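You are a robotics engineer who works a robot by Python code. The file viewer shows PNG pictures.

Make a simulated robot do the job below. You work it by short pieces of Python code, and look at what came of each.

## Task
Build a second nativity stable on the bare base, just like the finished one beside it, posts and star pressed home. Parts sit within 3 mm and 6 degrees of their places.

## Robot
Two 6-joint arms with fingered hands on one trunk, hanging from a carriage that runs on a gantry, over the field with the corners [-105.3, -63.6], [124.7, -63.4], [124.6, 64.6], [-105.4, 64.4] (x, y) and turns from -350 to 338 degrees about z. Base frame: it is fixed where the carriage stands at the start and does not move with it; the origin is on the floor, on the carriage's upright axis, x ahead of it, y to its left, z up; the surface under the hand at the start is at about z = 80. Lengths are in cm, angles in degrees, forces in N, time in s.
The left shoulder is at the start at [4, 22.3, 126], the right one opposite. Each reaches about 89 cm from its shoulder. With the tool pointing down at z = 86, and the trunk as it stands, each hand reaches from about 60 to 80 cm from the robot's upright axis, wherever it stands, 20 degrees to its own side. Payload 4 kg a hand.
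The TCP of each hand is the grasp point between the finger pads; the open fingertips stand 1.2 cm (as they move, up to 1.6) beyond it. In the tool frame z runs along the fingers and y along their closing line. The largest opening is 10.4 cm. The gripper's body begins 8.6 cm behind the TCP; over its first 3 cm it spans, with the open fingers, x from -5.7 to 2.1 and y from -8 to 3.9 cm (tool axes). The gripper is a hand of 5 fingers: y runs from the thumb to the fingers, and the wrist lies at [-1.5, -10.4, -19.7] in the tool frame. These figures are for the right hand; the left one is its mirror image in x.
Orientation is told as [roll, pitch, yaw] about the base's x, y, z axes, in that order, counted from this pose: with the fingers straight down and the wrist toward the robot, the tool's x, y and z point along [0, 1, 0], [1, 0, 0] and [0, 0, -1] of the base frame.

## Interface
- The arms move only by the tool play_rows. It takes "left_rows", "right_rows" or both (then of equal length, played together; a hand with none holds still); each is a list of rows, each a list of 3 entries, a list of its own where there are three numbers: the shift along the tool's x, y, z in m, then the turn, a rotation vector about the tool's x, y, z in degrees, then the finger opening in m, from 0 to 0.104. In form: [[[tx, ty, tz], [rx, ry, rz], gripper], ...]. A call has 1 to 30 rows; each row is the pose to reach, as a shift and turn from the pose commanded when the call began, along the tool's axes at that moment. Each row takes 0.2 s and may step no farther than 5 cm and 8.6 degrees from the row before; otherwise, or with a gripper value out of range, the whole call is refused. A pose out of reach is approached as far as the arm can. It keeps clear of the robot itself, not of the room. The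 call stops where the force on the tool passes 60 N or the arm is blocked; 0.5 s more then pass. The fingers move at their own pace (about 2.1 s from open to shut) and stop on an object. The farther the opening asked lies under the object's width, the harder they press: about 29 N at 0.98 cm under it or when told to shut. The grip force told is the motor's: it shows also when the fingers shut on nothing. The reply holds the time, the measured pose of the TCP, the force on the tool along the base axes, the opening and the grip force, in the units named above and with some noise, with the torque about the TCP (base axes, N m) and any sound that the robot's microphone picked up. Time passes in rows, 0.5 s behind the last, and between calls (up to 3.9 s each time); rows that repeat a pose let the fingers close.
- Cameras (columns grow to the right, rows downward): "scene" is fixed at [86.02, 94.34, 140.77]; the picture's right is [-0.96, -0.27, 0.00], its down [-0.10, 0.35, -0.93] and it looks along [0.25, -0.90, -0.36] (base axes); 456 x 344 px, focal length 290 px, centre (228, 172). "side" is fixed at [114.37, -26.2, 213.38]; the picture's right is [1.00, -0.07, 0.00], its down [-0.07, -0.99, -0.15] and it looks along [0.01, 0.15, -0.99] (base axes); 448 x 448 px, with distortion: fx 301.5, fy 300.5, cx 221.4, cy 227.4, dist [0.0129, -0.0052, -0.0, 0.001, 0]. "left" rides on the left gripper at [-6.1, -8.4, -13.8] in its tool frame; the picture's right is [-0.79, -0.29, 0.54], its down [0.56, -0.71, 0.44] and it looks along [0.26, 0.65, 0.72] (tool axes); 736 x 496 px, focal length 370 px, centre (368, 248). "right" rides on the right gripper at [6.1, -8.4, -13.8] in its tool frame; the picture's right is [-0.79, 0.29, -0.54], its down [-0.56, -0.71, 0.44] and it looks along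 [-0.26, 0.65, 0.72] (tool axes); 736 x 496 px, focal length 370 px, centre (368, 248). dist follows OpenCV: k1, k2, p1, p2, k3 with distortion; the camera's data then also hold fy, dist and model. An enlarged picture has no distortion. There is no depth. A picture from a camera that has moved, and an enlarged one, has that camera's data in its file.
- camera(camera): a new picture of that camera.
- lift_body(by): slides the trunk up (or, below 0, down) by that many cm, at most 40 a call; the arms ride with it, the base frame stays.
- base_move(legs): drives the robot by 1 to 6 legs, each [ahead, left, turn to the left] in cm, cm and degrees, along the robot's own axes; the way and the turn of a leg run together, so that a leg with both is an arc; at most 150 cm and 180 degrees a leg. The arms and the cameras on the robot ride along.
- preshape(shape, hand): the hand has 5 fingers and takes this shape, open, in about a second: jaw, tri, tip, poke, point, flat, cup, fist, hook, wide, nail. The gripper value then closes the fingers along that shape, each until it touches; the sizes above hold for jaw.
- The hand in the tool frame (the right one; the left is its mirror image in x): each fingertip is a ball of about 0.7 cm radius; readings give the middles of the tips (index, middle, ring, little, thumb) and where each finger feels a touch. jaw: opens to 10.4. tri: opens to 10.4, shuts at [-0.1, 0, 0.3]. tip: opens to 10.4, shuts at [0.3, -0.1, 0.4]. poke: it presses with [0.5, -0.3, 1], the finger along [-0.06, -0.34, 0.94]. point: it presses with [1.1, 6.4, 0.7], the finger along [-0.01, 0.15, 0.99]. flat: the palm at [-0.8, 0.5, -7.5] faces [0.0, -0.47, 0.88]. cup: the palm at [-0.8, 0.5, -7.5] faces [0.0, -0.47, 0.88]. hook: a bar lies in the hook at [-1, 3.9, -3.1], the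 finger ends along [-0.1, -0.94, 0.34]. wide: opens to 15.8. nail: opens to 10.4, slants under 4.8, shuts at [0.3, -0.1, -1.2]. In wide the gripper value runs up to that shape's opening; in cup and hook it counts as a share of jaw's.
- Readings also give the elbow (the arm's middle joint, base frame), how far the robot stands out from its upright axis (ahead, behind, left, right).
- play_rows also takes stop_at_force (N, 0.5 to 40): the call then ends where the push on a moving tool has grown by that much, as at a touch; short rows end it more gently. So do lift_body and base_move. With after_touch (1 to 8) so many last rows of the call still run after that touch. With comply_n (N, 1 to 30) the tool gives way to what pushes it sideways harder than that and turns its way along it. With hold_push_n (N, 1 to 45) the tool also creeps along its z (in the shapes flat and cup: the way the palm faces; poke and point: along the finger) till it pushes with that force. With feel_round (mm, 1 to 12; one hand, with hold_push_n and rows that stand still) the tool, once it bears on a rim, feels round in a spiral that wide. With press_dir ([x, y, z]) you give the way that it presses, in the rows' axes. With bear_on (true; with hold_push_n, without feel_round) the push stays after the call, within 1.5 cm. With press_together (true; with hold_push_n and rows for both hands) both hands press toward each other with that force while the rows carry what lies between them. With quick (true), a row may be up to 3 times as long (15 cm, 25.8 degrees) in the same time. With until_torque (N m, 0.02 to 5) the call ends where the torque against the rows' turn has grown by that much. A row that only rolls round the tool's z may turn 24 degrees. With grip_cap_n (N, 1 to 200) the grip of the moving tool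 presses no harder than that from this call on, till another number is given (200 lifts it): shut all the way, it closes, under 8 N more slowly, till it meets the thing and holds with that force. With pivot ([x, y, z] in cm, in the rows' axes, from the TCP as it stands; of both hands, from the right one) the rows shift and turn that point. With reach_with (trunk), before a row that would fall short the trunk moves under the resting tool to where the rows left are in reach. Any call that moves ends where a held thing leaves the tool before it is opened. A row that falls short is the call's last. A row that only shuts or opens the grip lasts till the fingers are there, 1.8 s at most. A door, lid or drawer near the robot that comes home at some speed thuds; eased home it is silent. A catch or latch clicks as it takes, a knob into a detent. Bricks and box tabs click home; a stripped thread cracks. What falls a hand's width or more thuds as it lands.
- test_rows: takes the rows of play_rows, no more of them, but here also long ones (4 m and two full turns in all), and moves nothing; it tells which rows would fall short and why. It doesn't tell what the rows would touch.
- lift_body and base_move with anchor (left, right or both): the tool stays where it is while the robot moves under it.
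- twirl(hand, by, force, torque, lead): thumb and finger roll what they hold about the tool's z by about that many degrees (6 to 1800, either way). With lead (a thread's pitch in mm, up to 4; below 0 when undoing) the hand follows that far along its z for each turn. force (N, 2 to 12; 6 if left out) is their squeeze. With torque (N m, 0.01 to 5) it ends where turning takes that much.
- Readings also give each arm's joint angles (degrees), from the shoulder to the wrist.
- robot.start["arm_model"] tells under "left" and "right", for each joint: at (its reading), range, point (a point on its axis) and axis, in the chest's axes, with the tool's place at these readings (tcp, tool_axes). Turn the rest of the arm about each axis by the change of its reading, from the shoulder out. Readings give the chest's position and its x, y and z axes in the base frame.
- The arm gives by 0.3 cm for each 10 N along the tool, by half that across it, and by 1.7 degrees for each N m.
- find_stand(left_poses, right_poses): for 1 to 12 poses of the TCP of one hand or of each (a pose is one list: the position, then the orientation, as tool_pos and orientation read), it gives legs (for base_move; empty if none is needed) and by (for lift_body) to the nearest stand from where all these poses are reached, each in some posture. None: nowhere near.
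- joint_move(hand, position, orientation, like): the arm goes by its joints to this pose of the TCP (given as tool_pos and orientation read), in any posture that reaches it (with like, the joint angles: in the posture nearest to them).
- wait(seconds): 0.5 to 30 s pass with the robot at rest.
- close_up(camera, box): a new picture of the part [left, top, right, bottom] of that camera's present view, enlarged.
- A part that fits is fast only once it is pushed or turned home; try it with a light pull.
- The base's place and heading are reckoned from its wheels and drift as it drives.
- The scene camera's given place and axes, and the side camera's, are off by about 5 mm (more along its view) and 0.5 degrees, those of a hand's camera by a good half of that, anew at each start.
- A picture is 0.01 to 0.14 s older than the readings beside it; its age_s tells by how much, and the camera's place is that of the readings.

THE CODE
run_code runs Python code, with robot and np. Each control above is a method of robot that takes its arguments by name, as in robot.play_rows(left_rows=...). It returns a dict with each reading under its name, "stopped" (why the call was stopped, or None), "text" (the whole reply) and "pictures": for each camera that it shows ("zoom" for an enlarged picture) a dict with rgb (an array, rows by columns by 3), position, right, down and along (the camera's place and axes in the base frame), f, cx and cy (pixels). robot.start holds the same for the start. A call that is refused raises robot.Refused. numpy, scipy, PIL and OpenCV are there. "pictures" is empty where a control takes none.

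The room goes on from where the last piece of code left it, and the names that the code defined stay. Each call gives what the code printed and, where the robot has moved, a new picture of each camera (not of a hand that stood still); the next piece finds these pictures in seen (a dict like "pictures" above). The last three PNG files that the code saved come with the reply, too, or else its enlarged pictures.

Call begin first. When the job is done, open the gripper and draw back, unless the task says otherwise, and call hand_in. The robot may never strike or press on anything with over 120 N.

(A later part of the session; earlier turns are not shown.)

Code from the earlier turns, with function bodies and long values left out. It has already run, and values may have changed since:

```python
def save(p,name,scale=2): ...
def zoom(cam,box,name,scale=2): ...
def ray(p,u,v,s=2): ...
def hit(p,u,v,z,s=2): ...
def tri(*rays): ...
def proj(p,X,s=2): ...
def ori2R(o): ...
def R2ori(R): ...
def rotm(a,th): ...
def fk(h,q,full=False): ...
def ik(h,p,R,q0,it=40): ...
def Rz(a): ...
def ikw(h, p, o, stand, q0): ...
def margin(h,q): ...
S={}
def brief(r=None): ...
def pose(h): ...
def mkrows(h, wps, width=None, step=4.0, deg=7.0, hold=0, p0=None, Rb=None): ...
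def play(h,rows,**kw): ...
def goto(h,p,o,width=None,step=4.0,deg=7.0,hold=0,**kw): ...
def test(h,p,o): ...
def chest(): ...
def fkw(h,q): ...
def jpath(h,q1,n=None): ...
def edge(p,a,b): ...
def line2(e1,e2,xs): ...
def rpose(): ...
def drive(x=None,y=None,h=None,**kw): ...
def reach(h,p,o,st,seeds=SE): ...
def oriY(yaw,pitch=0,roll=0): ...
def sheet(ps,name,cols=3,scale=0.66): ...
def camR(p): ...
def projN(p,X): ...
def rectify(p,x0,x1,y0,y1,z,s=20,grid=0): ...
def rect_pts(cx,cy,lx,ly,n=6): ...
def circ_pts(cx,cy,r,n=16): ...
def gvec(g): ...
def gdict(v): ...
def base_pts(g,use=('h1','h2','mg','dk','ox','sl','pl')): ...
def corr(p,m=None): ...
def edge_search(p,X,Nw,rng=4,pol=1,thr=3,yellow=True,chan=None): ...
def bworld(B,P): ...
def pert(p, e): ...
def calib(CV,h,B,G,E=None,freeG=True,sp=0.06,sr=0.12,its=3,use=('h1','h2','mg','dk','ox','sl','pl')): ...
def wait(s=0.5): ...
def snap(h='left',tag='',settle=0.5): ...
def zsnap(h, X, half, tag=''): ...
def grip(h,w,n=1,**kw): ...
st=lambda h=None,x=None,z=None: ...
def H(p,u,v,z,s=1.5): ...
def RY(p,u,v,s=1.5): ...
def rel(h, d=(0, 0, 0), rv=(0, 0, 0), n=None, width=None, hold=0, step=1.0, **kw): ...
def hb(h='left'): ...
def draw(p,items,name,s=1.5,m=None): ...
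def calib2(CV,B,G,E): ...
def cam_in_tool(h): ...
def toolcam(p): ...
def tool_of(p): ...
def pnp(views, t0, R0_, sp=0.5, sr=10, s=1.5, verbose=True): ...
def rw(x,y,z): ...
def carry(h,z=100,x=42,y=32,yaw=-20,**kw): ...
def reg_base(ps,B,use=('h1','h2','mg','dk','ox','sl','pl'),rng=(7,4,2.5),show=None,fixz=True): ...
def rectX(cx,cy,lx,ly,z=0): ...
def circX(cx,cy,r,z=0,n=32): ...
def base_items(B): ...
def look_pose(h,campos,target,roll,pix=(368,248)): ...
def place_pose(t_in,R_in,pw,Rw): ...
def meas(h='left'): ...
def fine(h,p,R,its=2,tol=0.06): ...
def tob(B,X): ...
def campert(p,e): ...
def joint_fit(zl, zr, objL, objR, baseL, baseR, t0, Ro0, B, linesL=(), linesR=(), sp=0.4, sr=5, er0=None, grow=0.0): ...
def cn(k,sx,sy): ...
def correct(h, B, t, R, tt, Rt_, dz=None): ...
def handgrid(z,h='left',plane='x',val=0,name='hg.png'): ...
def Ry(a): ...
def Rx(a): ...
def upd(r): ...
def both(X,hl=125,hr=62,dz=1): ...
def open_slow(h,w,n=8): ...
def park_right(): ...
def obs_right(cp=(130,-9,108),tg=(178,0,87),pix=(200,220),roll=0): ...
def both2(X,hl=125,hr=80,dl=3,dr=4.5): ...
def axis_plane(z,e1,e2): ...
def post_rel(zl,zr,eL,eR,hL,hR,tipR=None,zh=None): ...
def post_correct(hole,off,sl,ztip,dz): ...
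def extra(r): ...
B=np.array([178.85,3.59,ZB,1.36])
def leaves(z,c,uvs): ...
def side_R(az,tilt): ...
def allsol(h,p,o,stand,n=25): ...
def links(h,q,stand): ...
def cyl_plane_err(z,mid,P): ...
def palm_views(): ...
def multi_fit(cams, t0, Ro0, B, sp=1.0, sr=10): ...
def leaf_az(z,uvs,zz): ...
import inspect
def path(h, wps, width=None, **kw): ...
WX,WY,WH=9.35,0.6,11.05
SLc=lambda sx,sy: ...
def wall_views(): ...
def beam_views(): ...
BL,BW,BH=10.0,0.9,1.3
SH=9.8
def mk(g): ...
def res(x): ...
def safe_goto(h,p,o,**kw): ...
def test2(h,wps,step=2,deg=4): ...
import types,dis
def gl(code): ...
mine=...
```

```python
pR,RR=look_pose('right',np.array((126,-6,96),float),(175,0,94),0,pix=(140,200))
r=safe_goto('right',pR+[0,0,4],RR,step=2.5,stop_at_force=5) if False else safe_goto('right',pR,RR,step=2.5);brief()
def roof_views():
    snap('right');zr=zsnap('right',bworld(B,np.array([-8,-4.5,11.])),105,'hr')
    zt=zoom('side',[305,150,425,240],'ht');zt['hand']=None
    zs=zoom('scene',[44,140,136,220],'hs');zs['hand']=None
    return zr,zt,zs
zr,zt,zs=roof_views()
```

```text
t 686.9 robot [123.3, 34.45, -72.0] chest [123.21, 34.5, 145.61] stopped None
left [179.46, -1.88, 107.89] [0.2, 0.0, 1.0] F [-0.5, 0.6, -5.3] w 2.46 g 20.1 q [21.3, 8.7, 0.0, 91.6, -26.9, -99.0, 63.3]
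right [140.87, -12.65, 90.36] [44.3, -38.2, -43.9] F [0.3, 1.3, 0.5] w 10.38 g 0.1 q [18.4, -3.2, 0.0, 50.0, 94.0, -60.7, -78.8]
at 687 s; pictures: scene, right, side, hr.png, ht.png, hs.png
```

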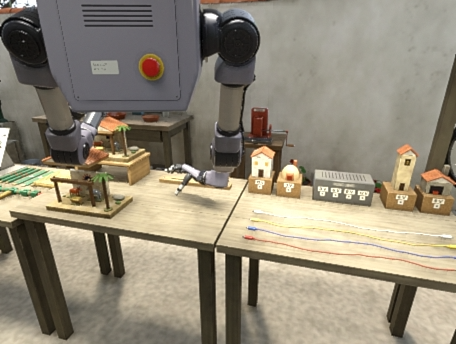

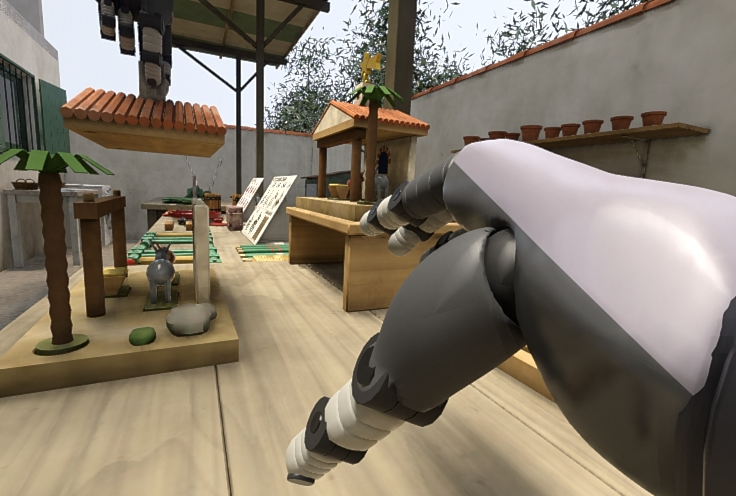

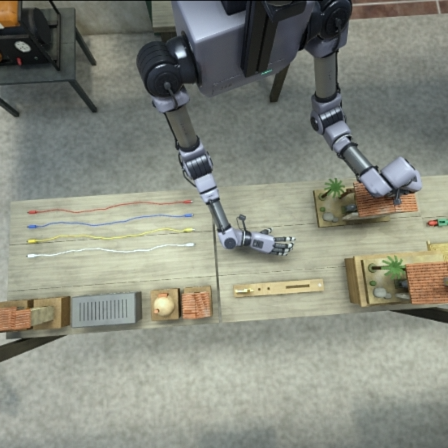

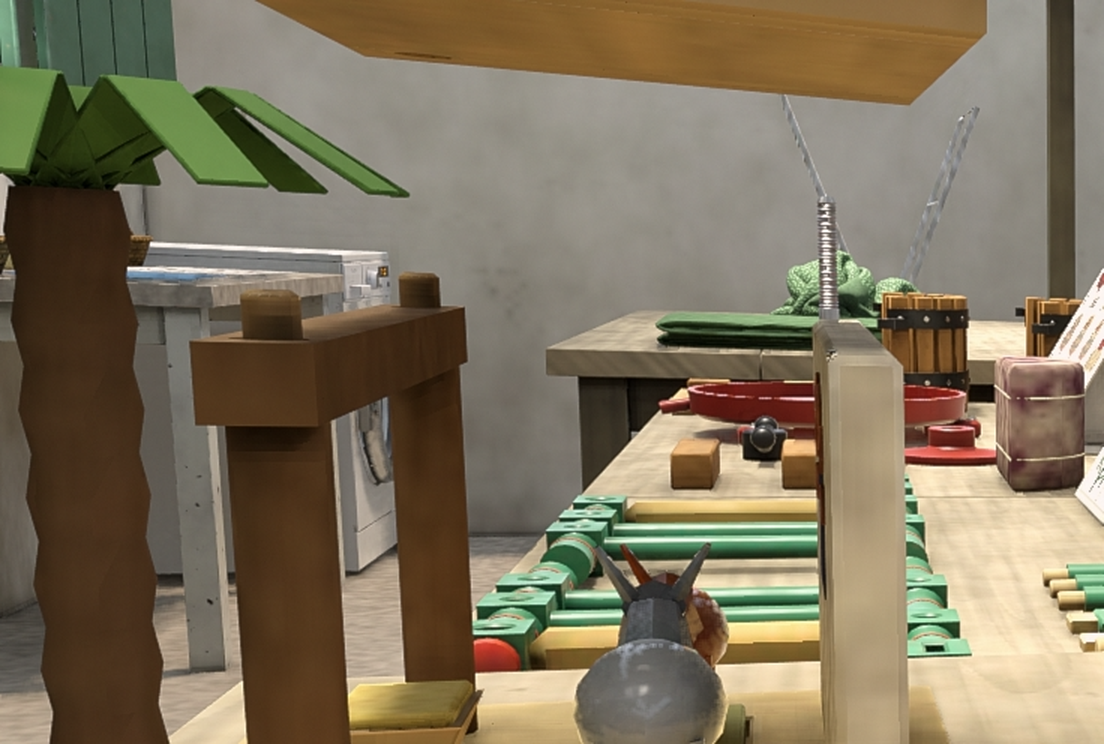

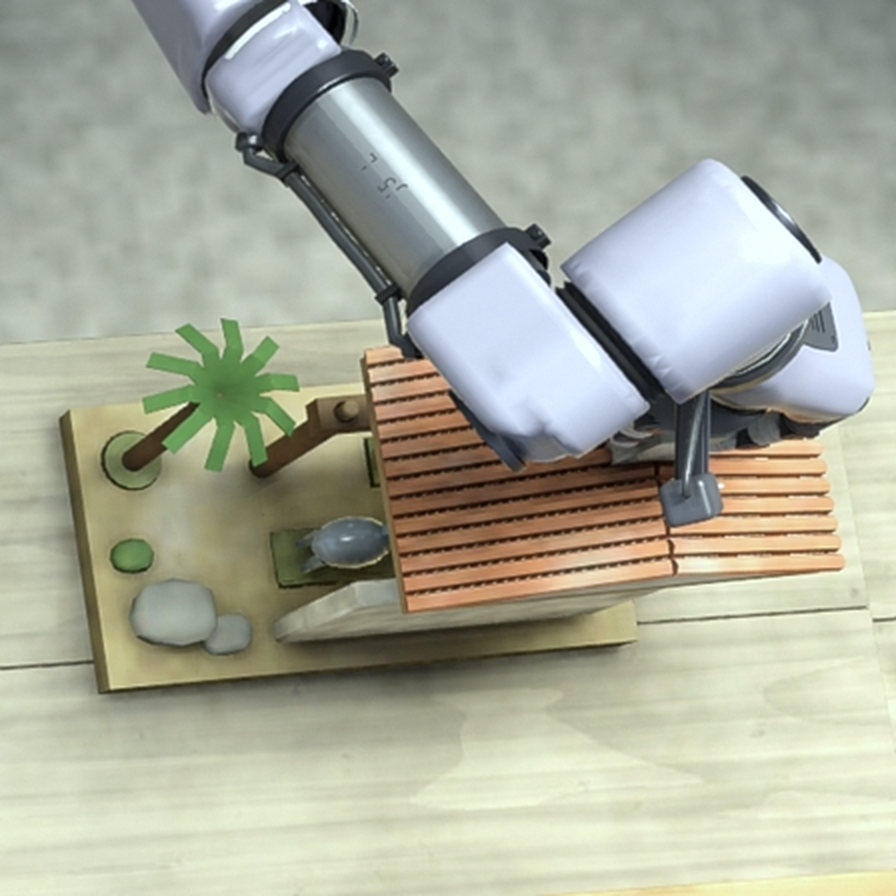

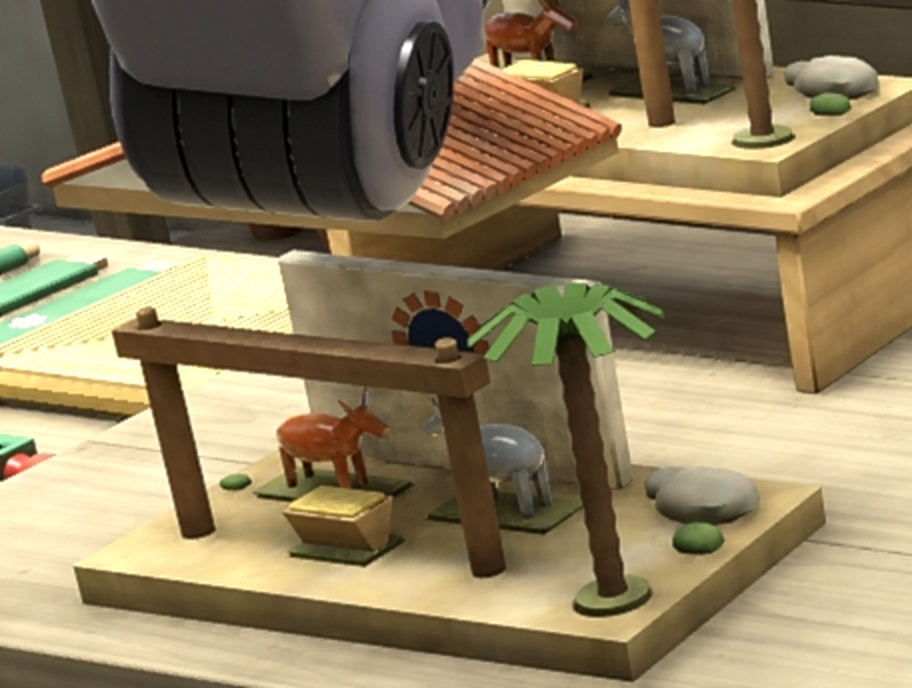

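```python
snap('right',settle=0);zr=zsnap('right',bworld(B,np.array([-8,-4.5,14.5])),110,'hr')
```

```text
at 687 s; pictures: hr.png
```

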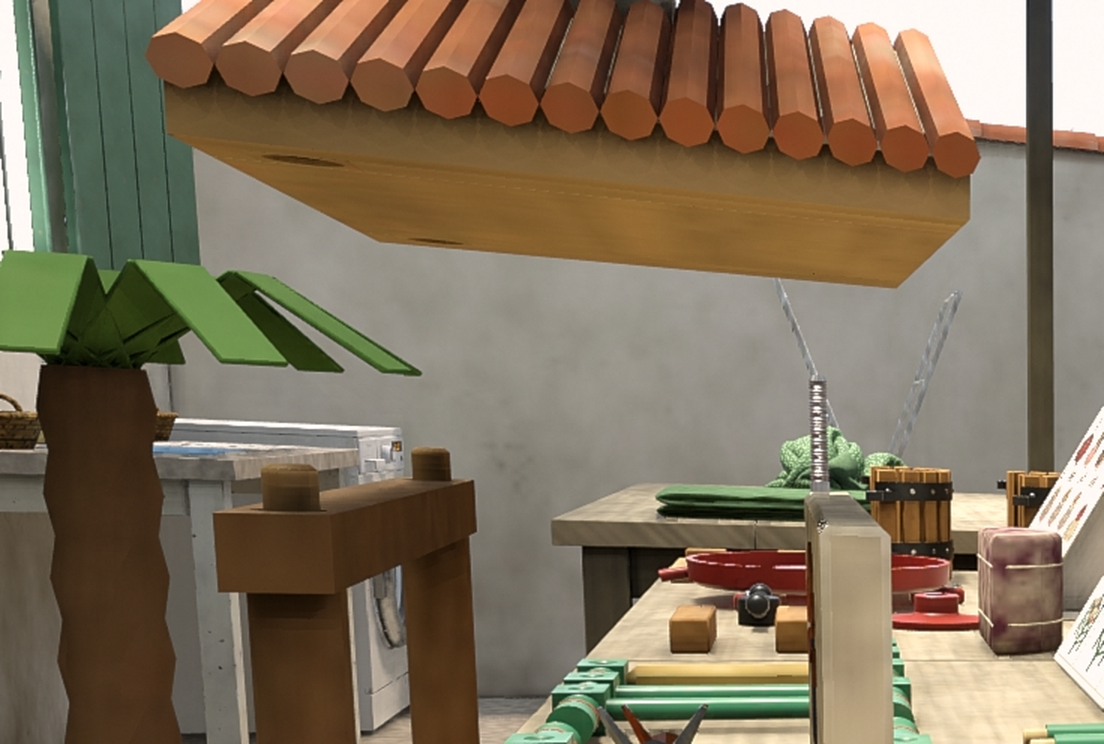

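```python
RA,RF,RB=10.84,1.63,11.77;BT=11.1
objR=[((-RA,RF,0),(167,133)),((-RA,-RB,0),(969,220)),((RA,RF,0),(380,241)),((RA,-RB,0),(897,289)),((-8.63,0,0),(305,160)),((8.63,0,0),(436,241))]
baseR=[((-BL,BW,BT),(213,512)),((-BL,-BW,BT),(331,513)),((-BL,BW,SH),(218,592)),((-BL,-BW,SH),(336,594)),((BL,-BW,BT),(474,480)),((BL,-BW,SH),(477,533)),((-8.63,0,12.0),(289,467)),((8.63,0,12.0),(430,449)),((-WX,-9.45,WH),(817,536)),((-WX,-10.65,WH),(891,537))]
objS=[((RA,RF,0),(57,206)),((-RA,RF,0),(444,238)),((-RA,-RB,0),(618,151))]
baseS=[((BL,BW,BT),(113,331)),((BL,BW,SH),(117,356)),((-BL,BW,SH),(463,396)),((-BL,-BW,SH),(490,384)),((8.63,0,12.0),(146,312)),((-8.63,0,12.0),(445,342)),((8.63,0,0),(197,530)),((-8.63,0,0),(488,568)),((WX,-9.45,WH),(281,262))]
cams=[dict(z=zr,obj=objR,base=baseR,sd=(0.5,0.5)),dict(z=zs,s=2,obj=objS,base=baseS,sd=(0.6,0.5))]
t,R,x=multi_fit(cams,np.array([0.4,-0.3,18]),np.eye(3),B)
print(t+R@[-8.63,0,0],t+R@[8.63,0,0])
```

```text
res [-0. -1.  1. -0. -1.  0. -1. -0.  0.  0.  1. -0.  1.  5.  0.  7. -0. -6. -1. -6.  1.  3.  0. -5. -2.  1. -1.  1.  7. -1. -6.  0. -1.  0. -1.  1.  1.
  1. -1.  1.  1.  0.  3.  0.  1. -2. -0. -1.  1.  2. -0. -2. -0. -1. -2. -1.]
cams [[ 0.08  0.43  0.02  0.25 -0.06 -0.31]
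 [ 0.66  0.56  0.24 -0.18  0.02  0.03]]
obj [ 0.3  -0.44 17.81] rot [0.36 0.58 0.42] sd [0.07 0.03 0.03 0.23 0.14 0.13]
[-8.33 -0.5  17.89] [ 8.93 -0.38 17.72]
at 687 s; pictures: none, as the robot has not moved
```

```python
r=correct('left',B,t,R,[0.15,0,0],np.eye(3),dz=0)
r=rel('left',[0,0,-4.7],step=0.3,stop_at_force=2.5);extra(r);brief()
def roof_views():
    snap('right');zr=zsnap('right',bworld(B,np.array([-9,-4.8,12.])),100,'hr')
    zt=zoom('side',[305,150,425,240],'ht');zt['hand']=None
    zs=zoom('scene',[44,140,136,220],'hs');zs['hand']=None
    return zr,zt,zs
zr,zt,zs=roof_views()
```

```text
t 691.5 robot [123.3, 34.45, -72.0] chest [123.21, 34.49, 145.61] stopped None
left [179.03, -1.47, 103.13] [-0.3, -0.4, 0.7] F [0.1, -0.1, -4.2] w 2.46 g 19.9 q [17.3, 7.8, 0.0, 88.1, -27.7, -91.9, 67.0]
right [140.84, -12.69, 90.37] [44.3, -38.0, -43.8] F [0.2, 0.6, 0.3] w 10.38 g 0.0 q [18.3, -3.2, 0.0, 50.4, 93.6, -60.7, -78.4]
at 692 s; pictures: scene, left, side, hr.png, ht.png, hs.png
```

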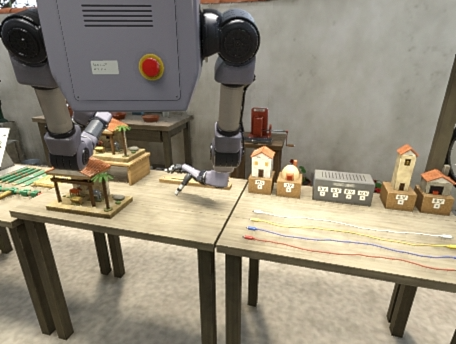

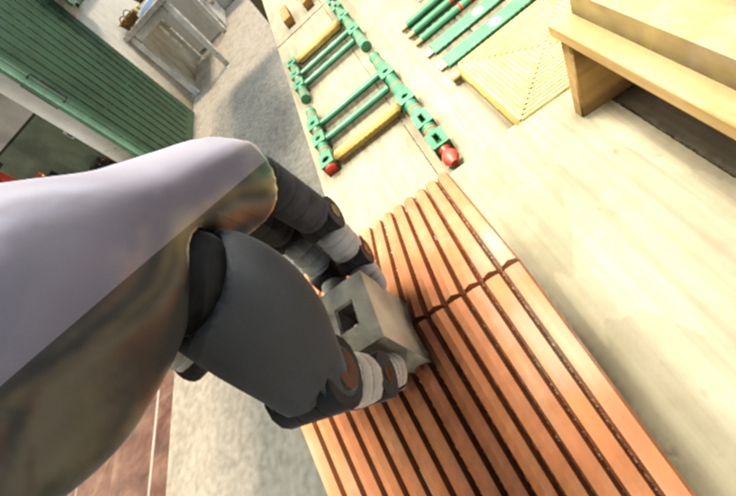

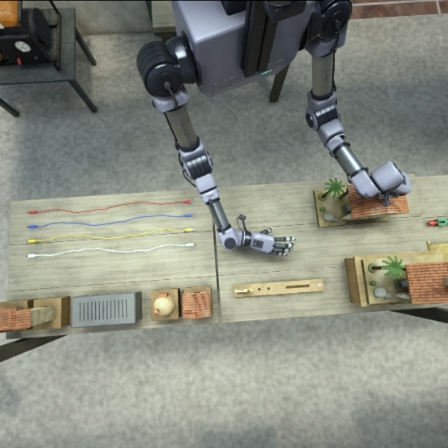

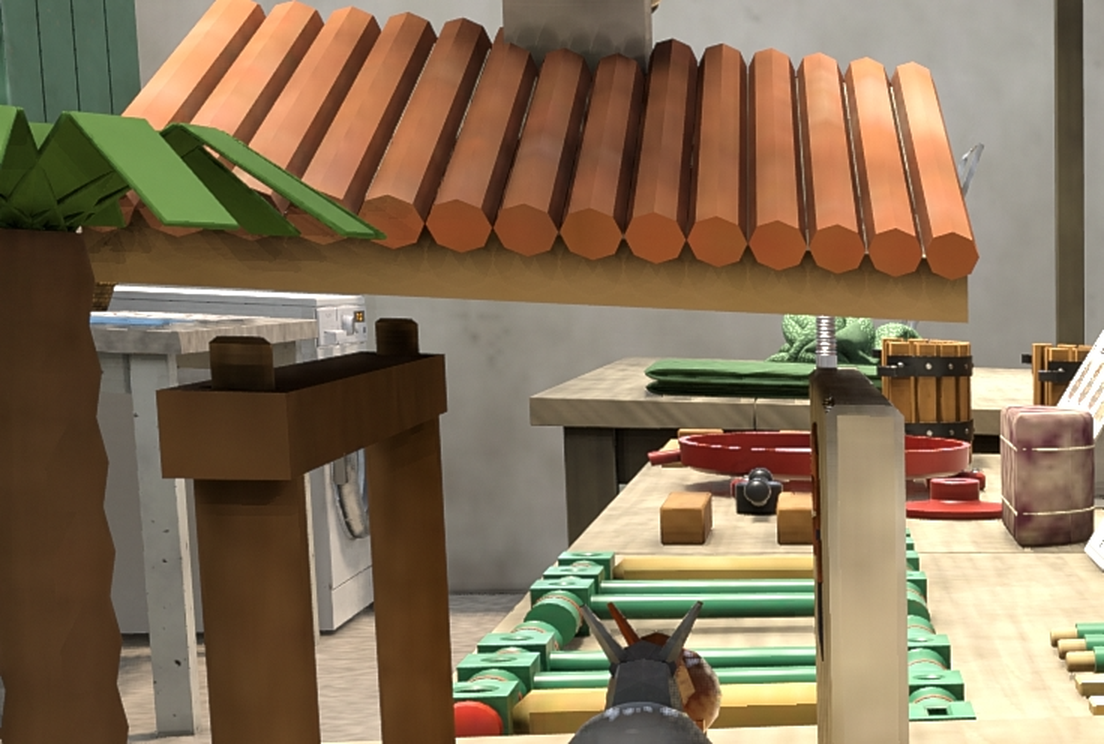

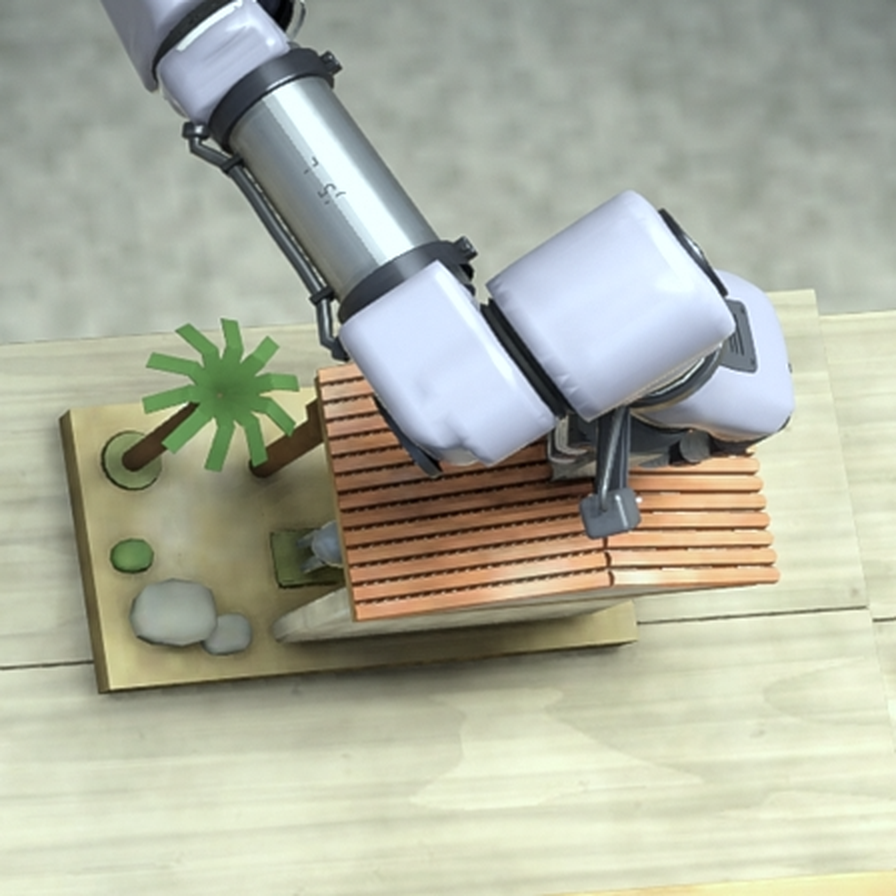

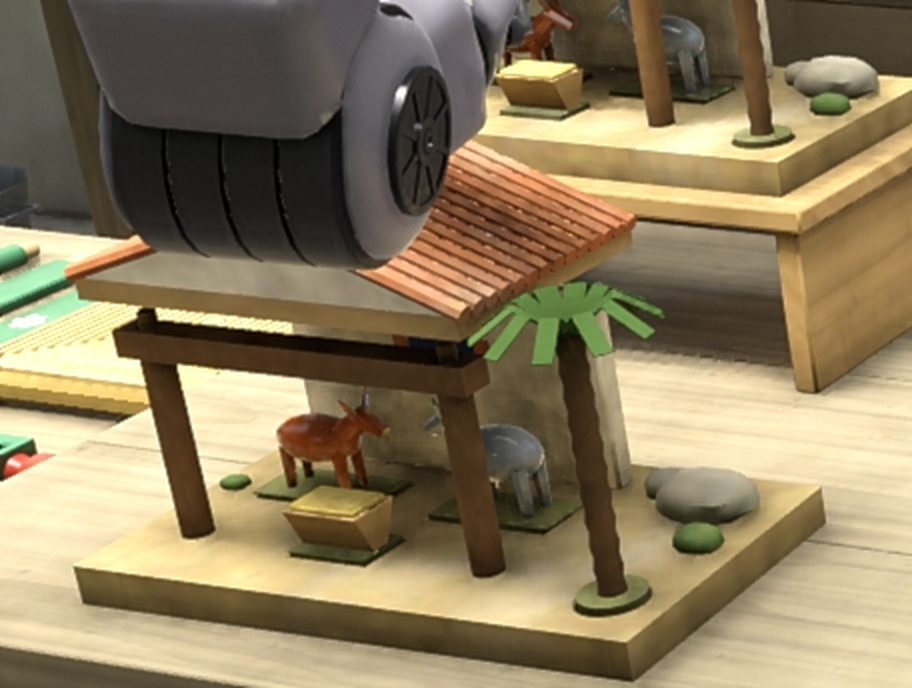

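```python
zr_prev=cams[0]['z'];qprev=campert(zr_prev,x[6:12]);tp,Rp=t.copy(),R.copy()
def onroof(uv,xx):
    o,d=ray(qprev,uv[0],uv[1],1.5);o=Rp.T@(tob(B,o)-tp);d=Rp.T@Rz(B[3]).T@d;return o+d*(xx-o[0])/d[0]
T14=onroof((955,154),-11.2);T5=onroof((447,93),-11.2);T9=onroof((687,123),-11.2);R14=onroof((914,29),-0.2);print(T14,T5,T9,R14)
BT,SB=11.18,9.72
objR=[((-RA,-RB,0),(967,323)),(T14,(951,254)),(T9,(656,237)),(T5,(392,221)),(R14,(911,62))]
linR=[((-RA,-RB,0),(-RA,RF,0),(100,281))]
baseR=[((-BL,BW,BT),(156,390)),((-BL,-BW,BT),(285,393)),((-BL,BW,SB),(162,477)),((-BL,-BW,SB),(291,480)),((BL,-BW,BT),(443,354)),((BL,-BW,SB),(447,412)),((-8.63,0,12.05),(240,339)),((8.63,0,12.05),(396,320)),((-WX,-9.35,WH),(824,415)),((-WX,-10.75,WH),(904,416))]
objS=[((RA,RF,0),(79,298)),((-RA,RF,0),(462,341)),((-RA,-RB,0),(631,244))]
baseS=[((BL,BW,BT),(113,331)),((BL,BW,SB),(117,356)),((-BL,BW,SB),(463,396)),((-BL,-BW,SB),(490,384)),((8.63,0,12.05),(146,312)),((-8.63,0,12.05),(445,342)),((8.63,0,0),(197,530)),((-8.63,0,0),(488,568)),((WX,-9.45,WH),(281,262))]
cams2=[dict(z=zr,obj=objR,lines=linR,base=baseR,sd=(0.5,0.5)),dict(z=zs,s=2,obj=objS,base=baseS,sd=(0.6,0.5))]
t,R,x2=multi_fit(cams2,np.array([0.15,0,13.1]),np.eye(3),B)
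print(t+R@[-8.63,0,0],t+R@[8.63,0,0])
```

```text
[-11.2  -11.44   1.25] [-11.2   -2.62   1.22] [-11.2   -6.55   1.21] [ -0.2  -11.47   5.76]
res [ 1. -1. -0.  0. -0.  1. -0.  1. -0. -1.  1.  1.  2.  1.  0. -0.  0. -1.  2.  1.  1. -1. -2.  0. -2.  0.  0. -0. -1.  1. -1. -1.  1. -2.  0.  2.  1.
 -1. -0.  2.  2.  3.  2.  1. -1. -0. -2.  0.  1. -0. -2. -0. -1. -3. -0.]
cams [[ 0.11  0.46 -0.04  0.23 -0.05 -0.22]
 [ 0.7   0.54 -0.08 -0.19  0.07  0.05]]
obj [-0.02 -0.04 13.03] rot [ 0.06 -0.13  0.2 ] sd [0.08 0.04 0.04 0.22 0.21 0.23]
[-8.65 -0.07 13.01] [ 8.61 -0.01 13.05]
at 692 s; pictures: none, as the robot has not moved
```

```python
r=rel('left',[0.02,0.04,-0.5],[0,0,-0.15],step=0.2);z0=pose('left')[0][2];print(pose('left')[0])
r=rel('left',[0,0,-1.7],step=0.1,hold=1,stop_at_force=3.5);extra(r);brief();print('down',z0-pose('left')[0][2])
zr,zt,zs=roof_views();print([l for l in wait(0.6)['text'].split('\n') if 'left_mean' in l or 'left_torque' in l])
```

```text
[179.17  -1.41 102.55]
STOPPED: stopped in row 11 (left hand): the force on the tool changed by as much as was asked; the commanded pose now lies on the row's line, as far along as the tool got
t 695.7 robot [123.31, 34.46, -72.0] chest [123.22, 34.48, 145.61] stopped stopped in row 11 (left hand): the force on the tool changed by as much as was asked; the commanded pose now lies on the row's line, as far along as the tool got
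left [179.13, -1.31, 102.0] [-0.3, -0.5, 0.7] F [0.7, -0.9, -3.0] w 2.52 g 19.9 q [16.8, 7.8, 0.0, 86.6, -27.7, -90.1, 68.0]
right [140.72, -12.65, 90.29] [44.3, -38.0, -43.7] F [-0.2, -0.3, -0.4] w 10.38 g 0.0 q [18.3, -3.2, 0.0, 50.4, 93.6, -60.7, -78.4]
down 0.5499999999999972
['left_mean force: [-0.13, -0.92, -2.95]', 'left_torque: [0.04, -0.04, 0.0]']
at 697 s; pictures: scene, left, side, hr.png, ht.png, hs.png
```

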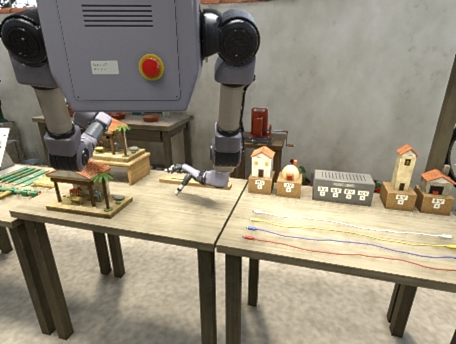

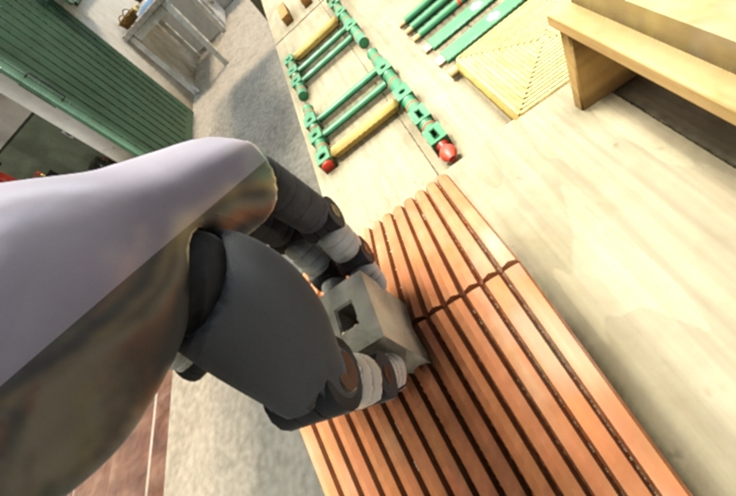

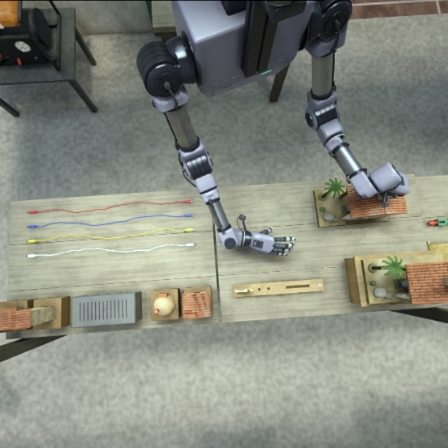

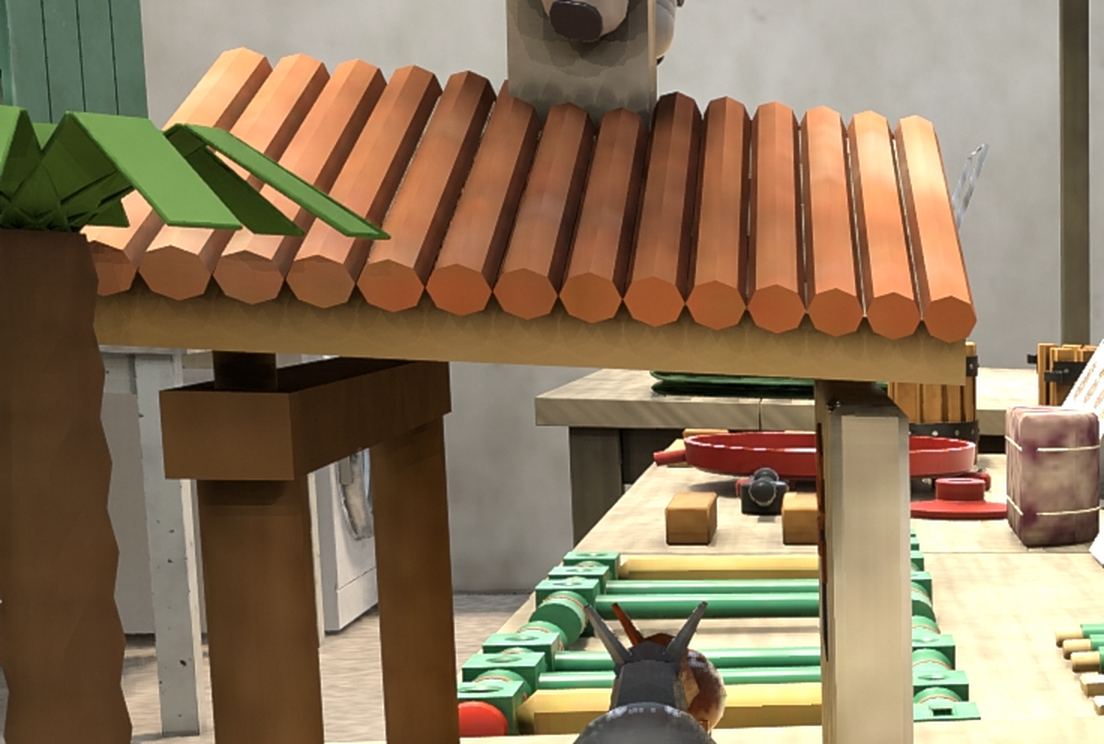

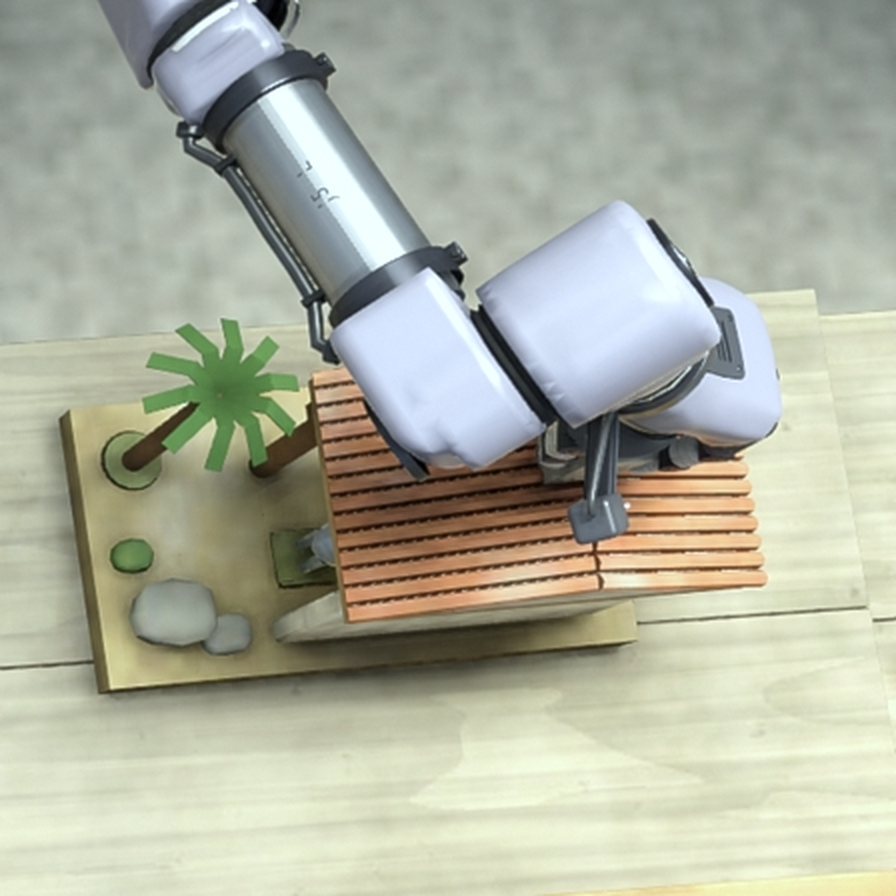

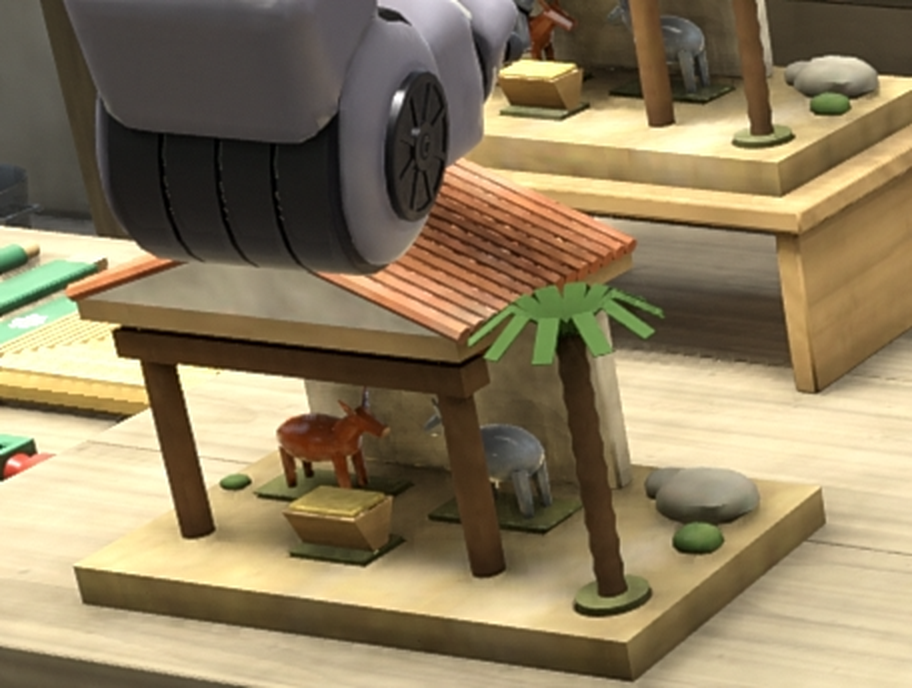

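```python
objR=[((-RA,-RB,0),(964,386)),(T14,(949,318)),(T9,(654,301)),(T5,(391,286)),(R14,(914,115))]
linR=[((-RA,-RB,0),(-RA,RF,0),(102,345))]
baseR=[((-BL,BW,BT),(160,390)),((-BL,-BW,BT),(289,393)),((-BL,BW,SB),(166,477)),((-BL,-BW,SB),(295,480)),((BL,-BW,SB),(451,412)),((-WX,-9.35,WH),(828,416)),((-WX,-10.75,WH),(908,417))]
objS=[((RA,RF,0),(81,318)),((-RA,RF,0),(459,362)),((-RA,-RB,0),(633,269))]
cams2=[dict(z=zr,obj=objR,lines=linR,base=baseR,sd=(0.5,0.5)),dict(z=zs,s=2,obj=objS,base=baseS,sd=(0.6,0.5))]
t,R,x2=multi_fit(cams2,np.array([0,0,11.9]),np.eye(3),B)
print(t+R@[-8.63,0,0],t+R@[8.63,0,0])
```

```text
res [ 1. -1. -1.  0. -0.  2. -0.  0.  1. -0. -0.  1.  1.  2. -1.  0. -0. -1. -0. -0.  1. -1. -1.  0. -1. -1.  1.  0.  1.  1. -1. -1. -1.  2.  2.  2.  2.
  0. -0. -0. -2.  0.  1. -0. -2. -1. -1. -2. -0.]
cams [[ 0.05  0.49 -0.02  0.25  0.02 -0.19]
 [ 0.8   0.63 -0.01 -0.11  0.02 -0.02]]
obj [ 0.12  0.05 11.96] rot [ 0.78 -0.12 -0.1 ] sd [0.08 0.05 0.05 0.22 0.22 0.24]
[-8.51  0.06 11.95] [ 8.75  0.03 11.98]
at 697 s; pictures: none, as the robot has not moved
```

```python
r=rel('left',[-0.05,-0.12,0.05]);print([l for l in wait(0.6)['text'].split('\n') if 'left_mean' in l or 'left_torque' in l]);z0=pose('left')[0][2];print(pose('left')[0])
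r=rel('left',[0,0,-1.3],step=0.1,hold=1,stop_at_force=5);extra(r);brief();print('down',z0-pose('left')[0][2])
zr,zt,zs=roof_views();print([l for l in wait(0.6)['text'].split('\n') if 'left_mean' in l or 'left_torque' in l])
```

```text
['left_mean force: [-0.11, -0.01, -4.33]', 'left_torque: [-0.01, 0.0, 0.03]']
[179.13  -1.52 101.88]
STOPPED: stopped in row 10 (left hand): the force on the tool changed by as much as was asked; the commanded pose now lies on the row's line, as far along as the tool got
t 700.2 robot [123.3, 34.45, -72.0] chest [123.23, 34.48, 145.61] stopped stopped in row 10 (left hand): the force on the tool changed by as much as was asked; the commanded pose now lies on the row's line, as far along as the tool got
left [179.25, -1.54, 101.47] [-0.3, -0.6, 0.6] F [-0.2, 0.5, -0.1] w 2.12 g 20.1 q [16.6, 7.6, 0.0, 85.7, -28.0, -89.1, 68.5]
right [140.74, -12.64, 90.29] [44.3, -38.0, -43.8] F [-0.2, -0.5, -0.4] w 10.38 g 0.0 q [18.3, -3.2, 0.0, 50.3, 93.7, -60.7, -78.4]
down 0.4099999999999966
['left_mean force: [0.28, 0.24, -1.16]', 'left_torque: [0.04, -0.09, -0.03]']
at 701 s; pictures: scene, left, side, hr.png, ht.png, hs.png
```

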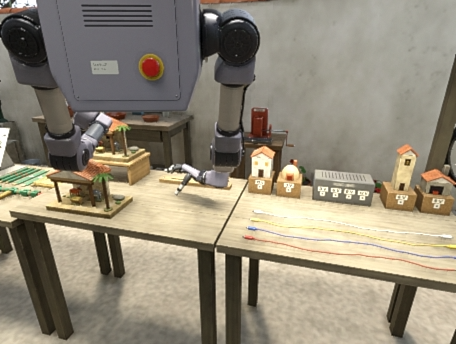

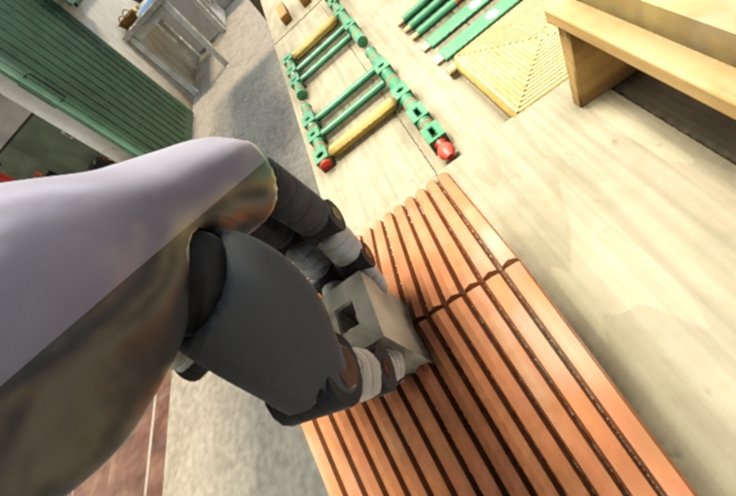

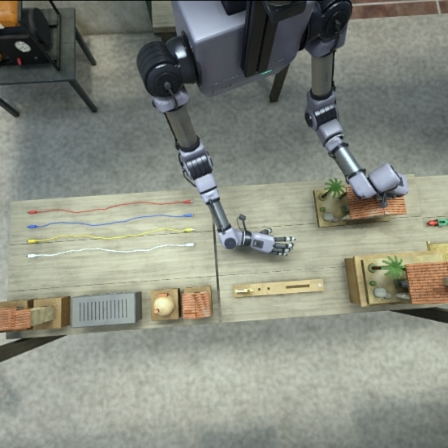

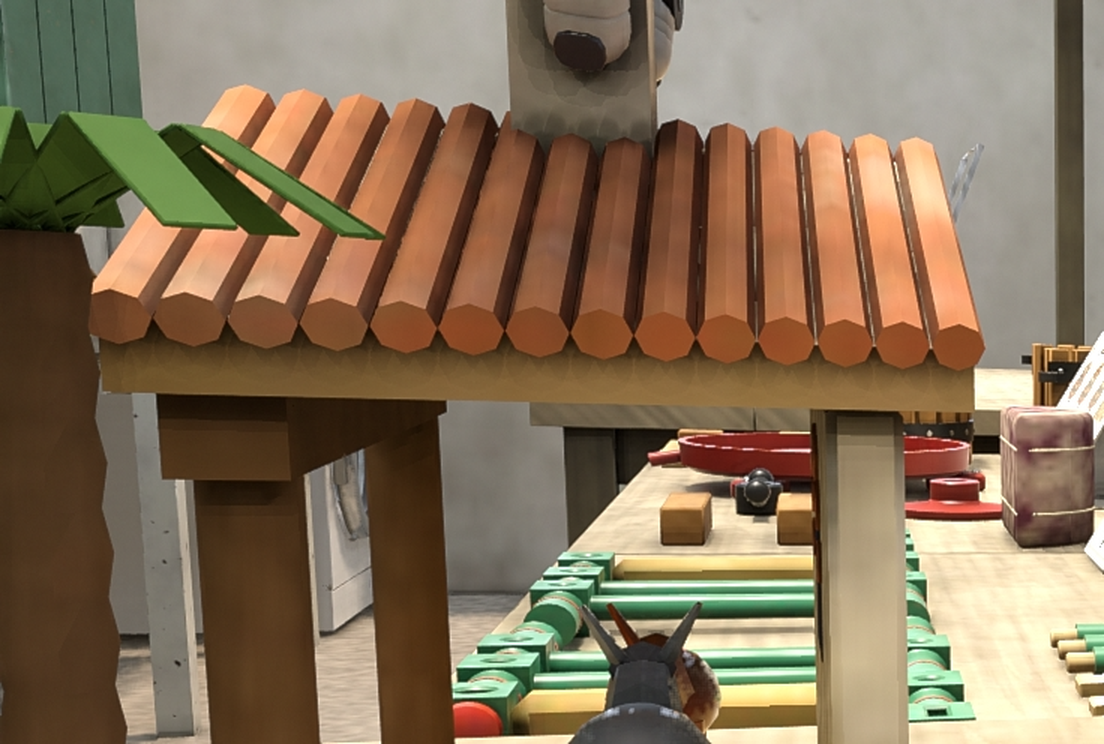

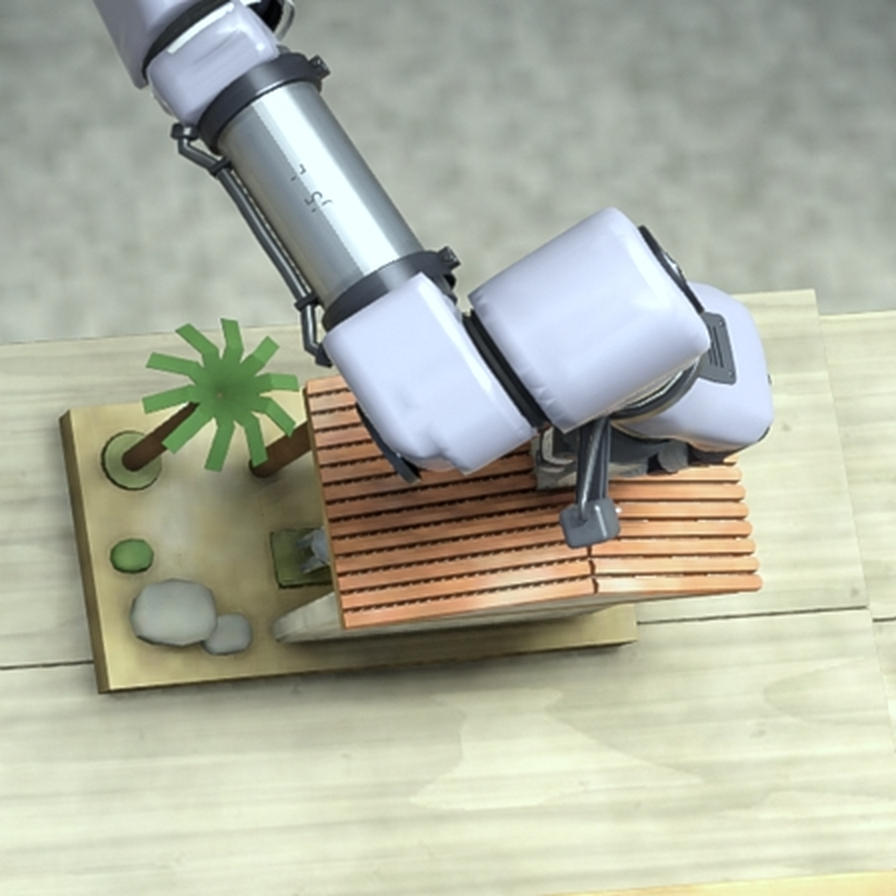

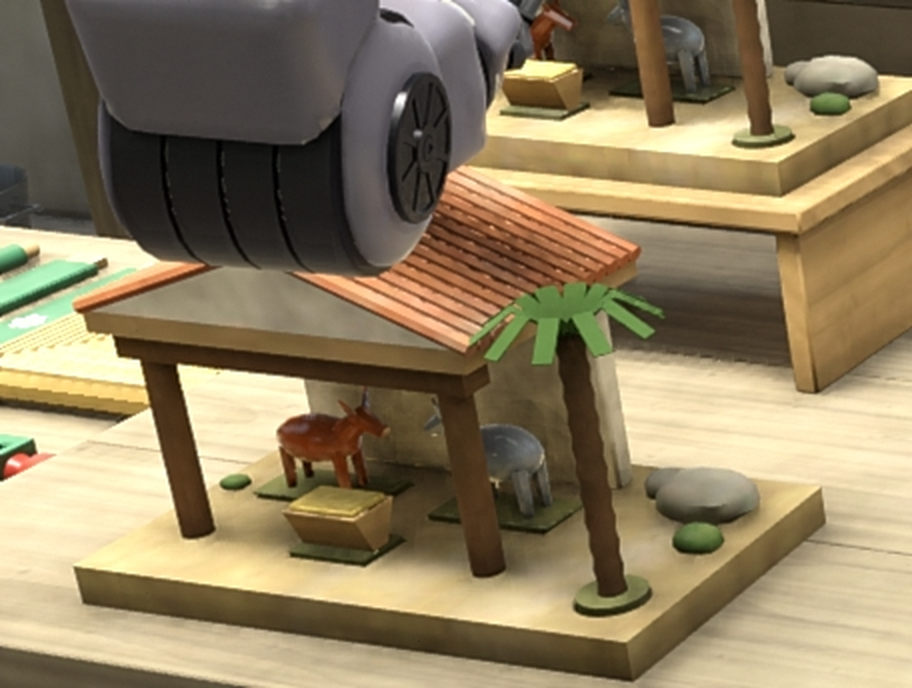

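```python
r=rel('left',[0,0,-0.12],stop_at_force=4);print([l for l in wait(0.6)['text'].split('\n') if 'left_mean' in l or 'left_torque' in l])
r=open_slow('left',0.06);extra(r)
r=rel('left',[0,0,6],step=1.0,stop_at_force=4);brief()
r=safe_goto('left',[183,2,112],[0,0,-50],step=2);r=safe_goto('left',[186,2,112],[0,0,-88.6],step=2);brief()
snap('right');zr=zsnap('right',bworld(B,np.array([-9,-4.8,12.])),100,'hr')
zs=zoom('scene',[40,105,160,225],'hs')
snap();zl=zsnap('left',[179,-1.5,100],200,'hl')
```

```text
['left_mean force: [-0.76, 1.61, -0.1]', 'left_torque: [0.01, -0.06, -0.02]']
t 711.1 robot [123.3, 34.45, -72.0] chest [123.23, 34.47, 145.61] stopped None
left [179.05, -1.39, 107.36] [-0.4, -0.5, 0.6] F [-0.1, 0.1, 0.0] w 5.84 g 0.2 q [19.5, 8.3, 0.0, 92.9, -27.5, -97.9, 63.5]
right [140.74, -12.65, 90.29] [44.3, -38.0, -43.8] F [-0.8, -0.3, -0.5] w 10.38 g 0.0 q [18.3, -3.2, 0.0, 50.4, 93.6, -60.7, -78.4]
t 714.9 robot [123.3, 34.46, -72.0] chest [123.24, 34.47, 145.61] stopped None
left [186.22, 1.71, 111.99] [0.2, 0.0, -88.6] F [0.0, 0.4, 0.5] w 5.82 g 0.1 q [6.0, 56.5, 0.0, 101.8, 62.1, -65.5, -6.9]
right [140.75, -12.65, 90.29] [44.3, -38.1, -43.8] F [-0.9, 0.4, -0.8] w 10.38 g 0.1 q [18.3, -3.2, 0.0, 50.4, 93.6, -60.7, -78.4]
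at 716 s; pictures: scene, left, side, hr.png, hs.png, hl.png
```

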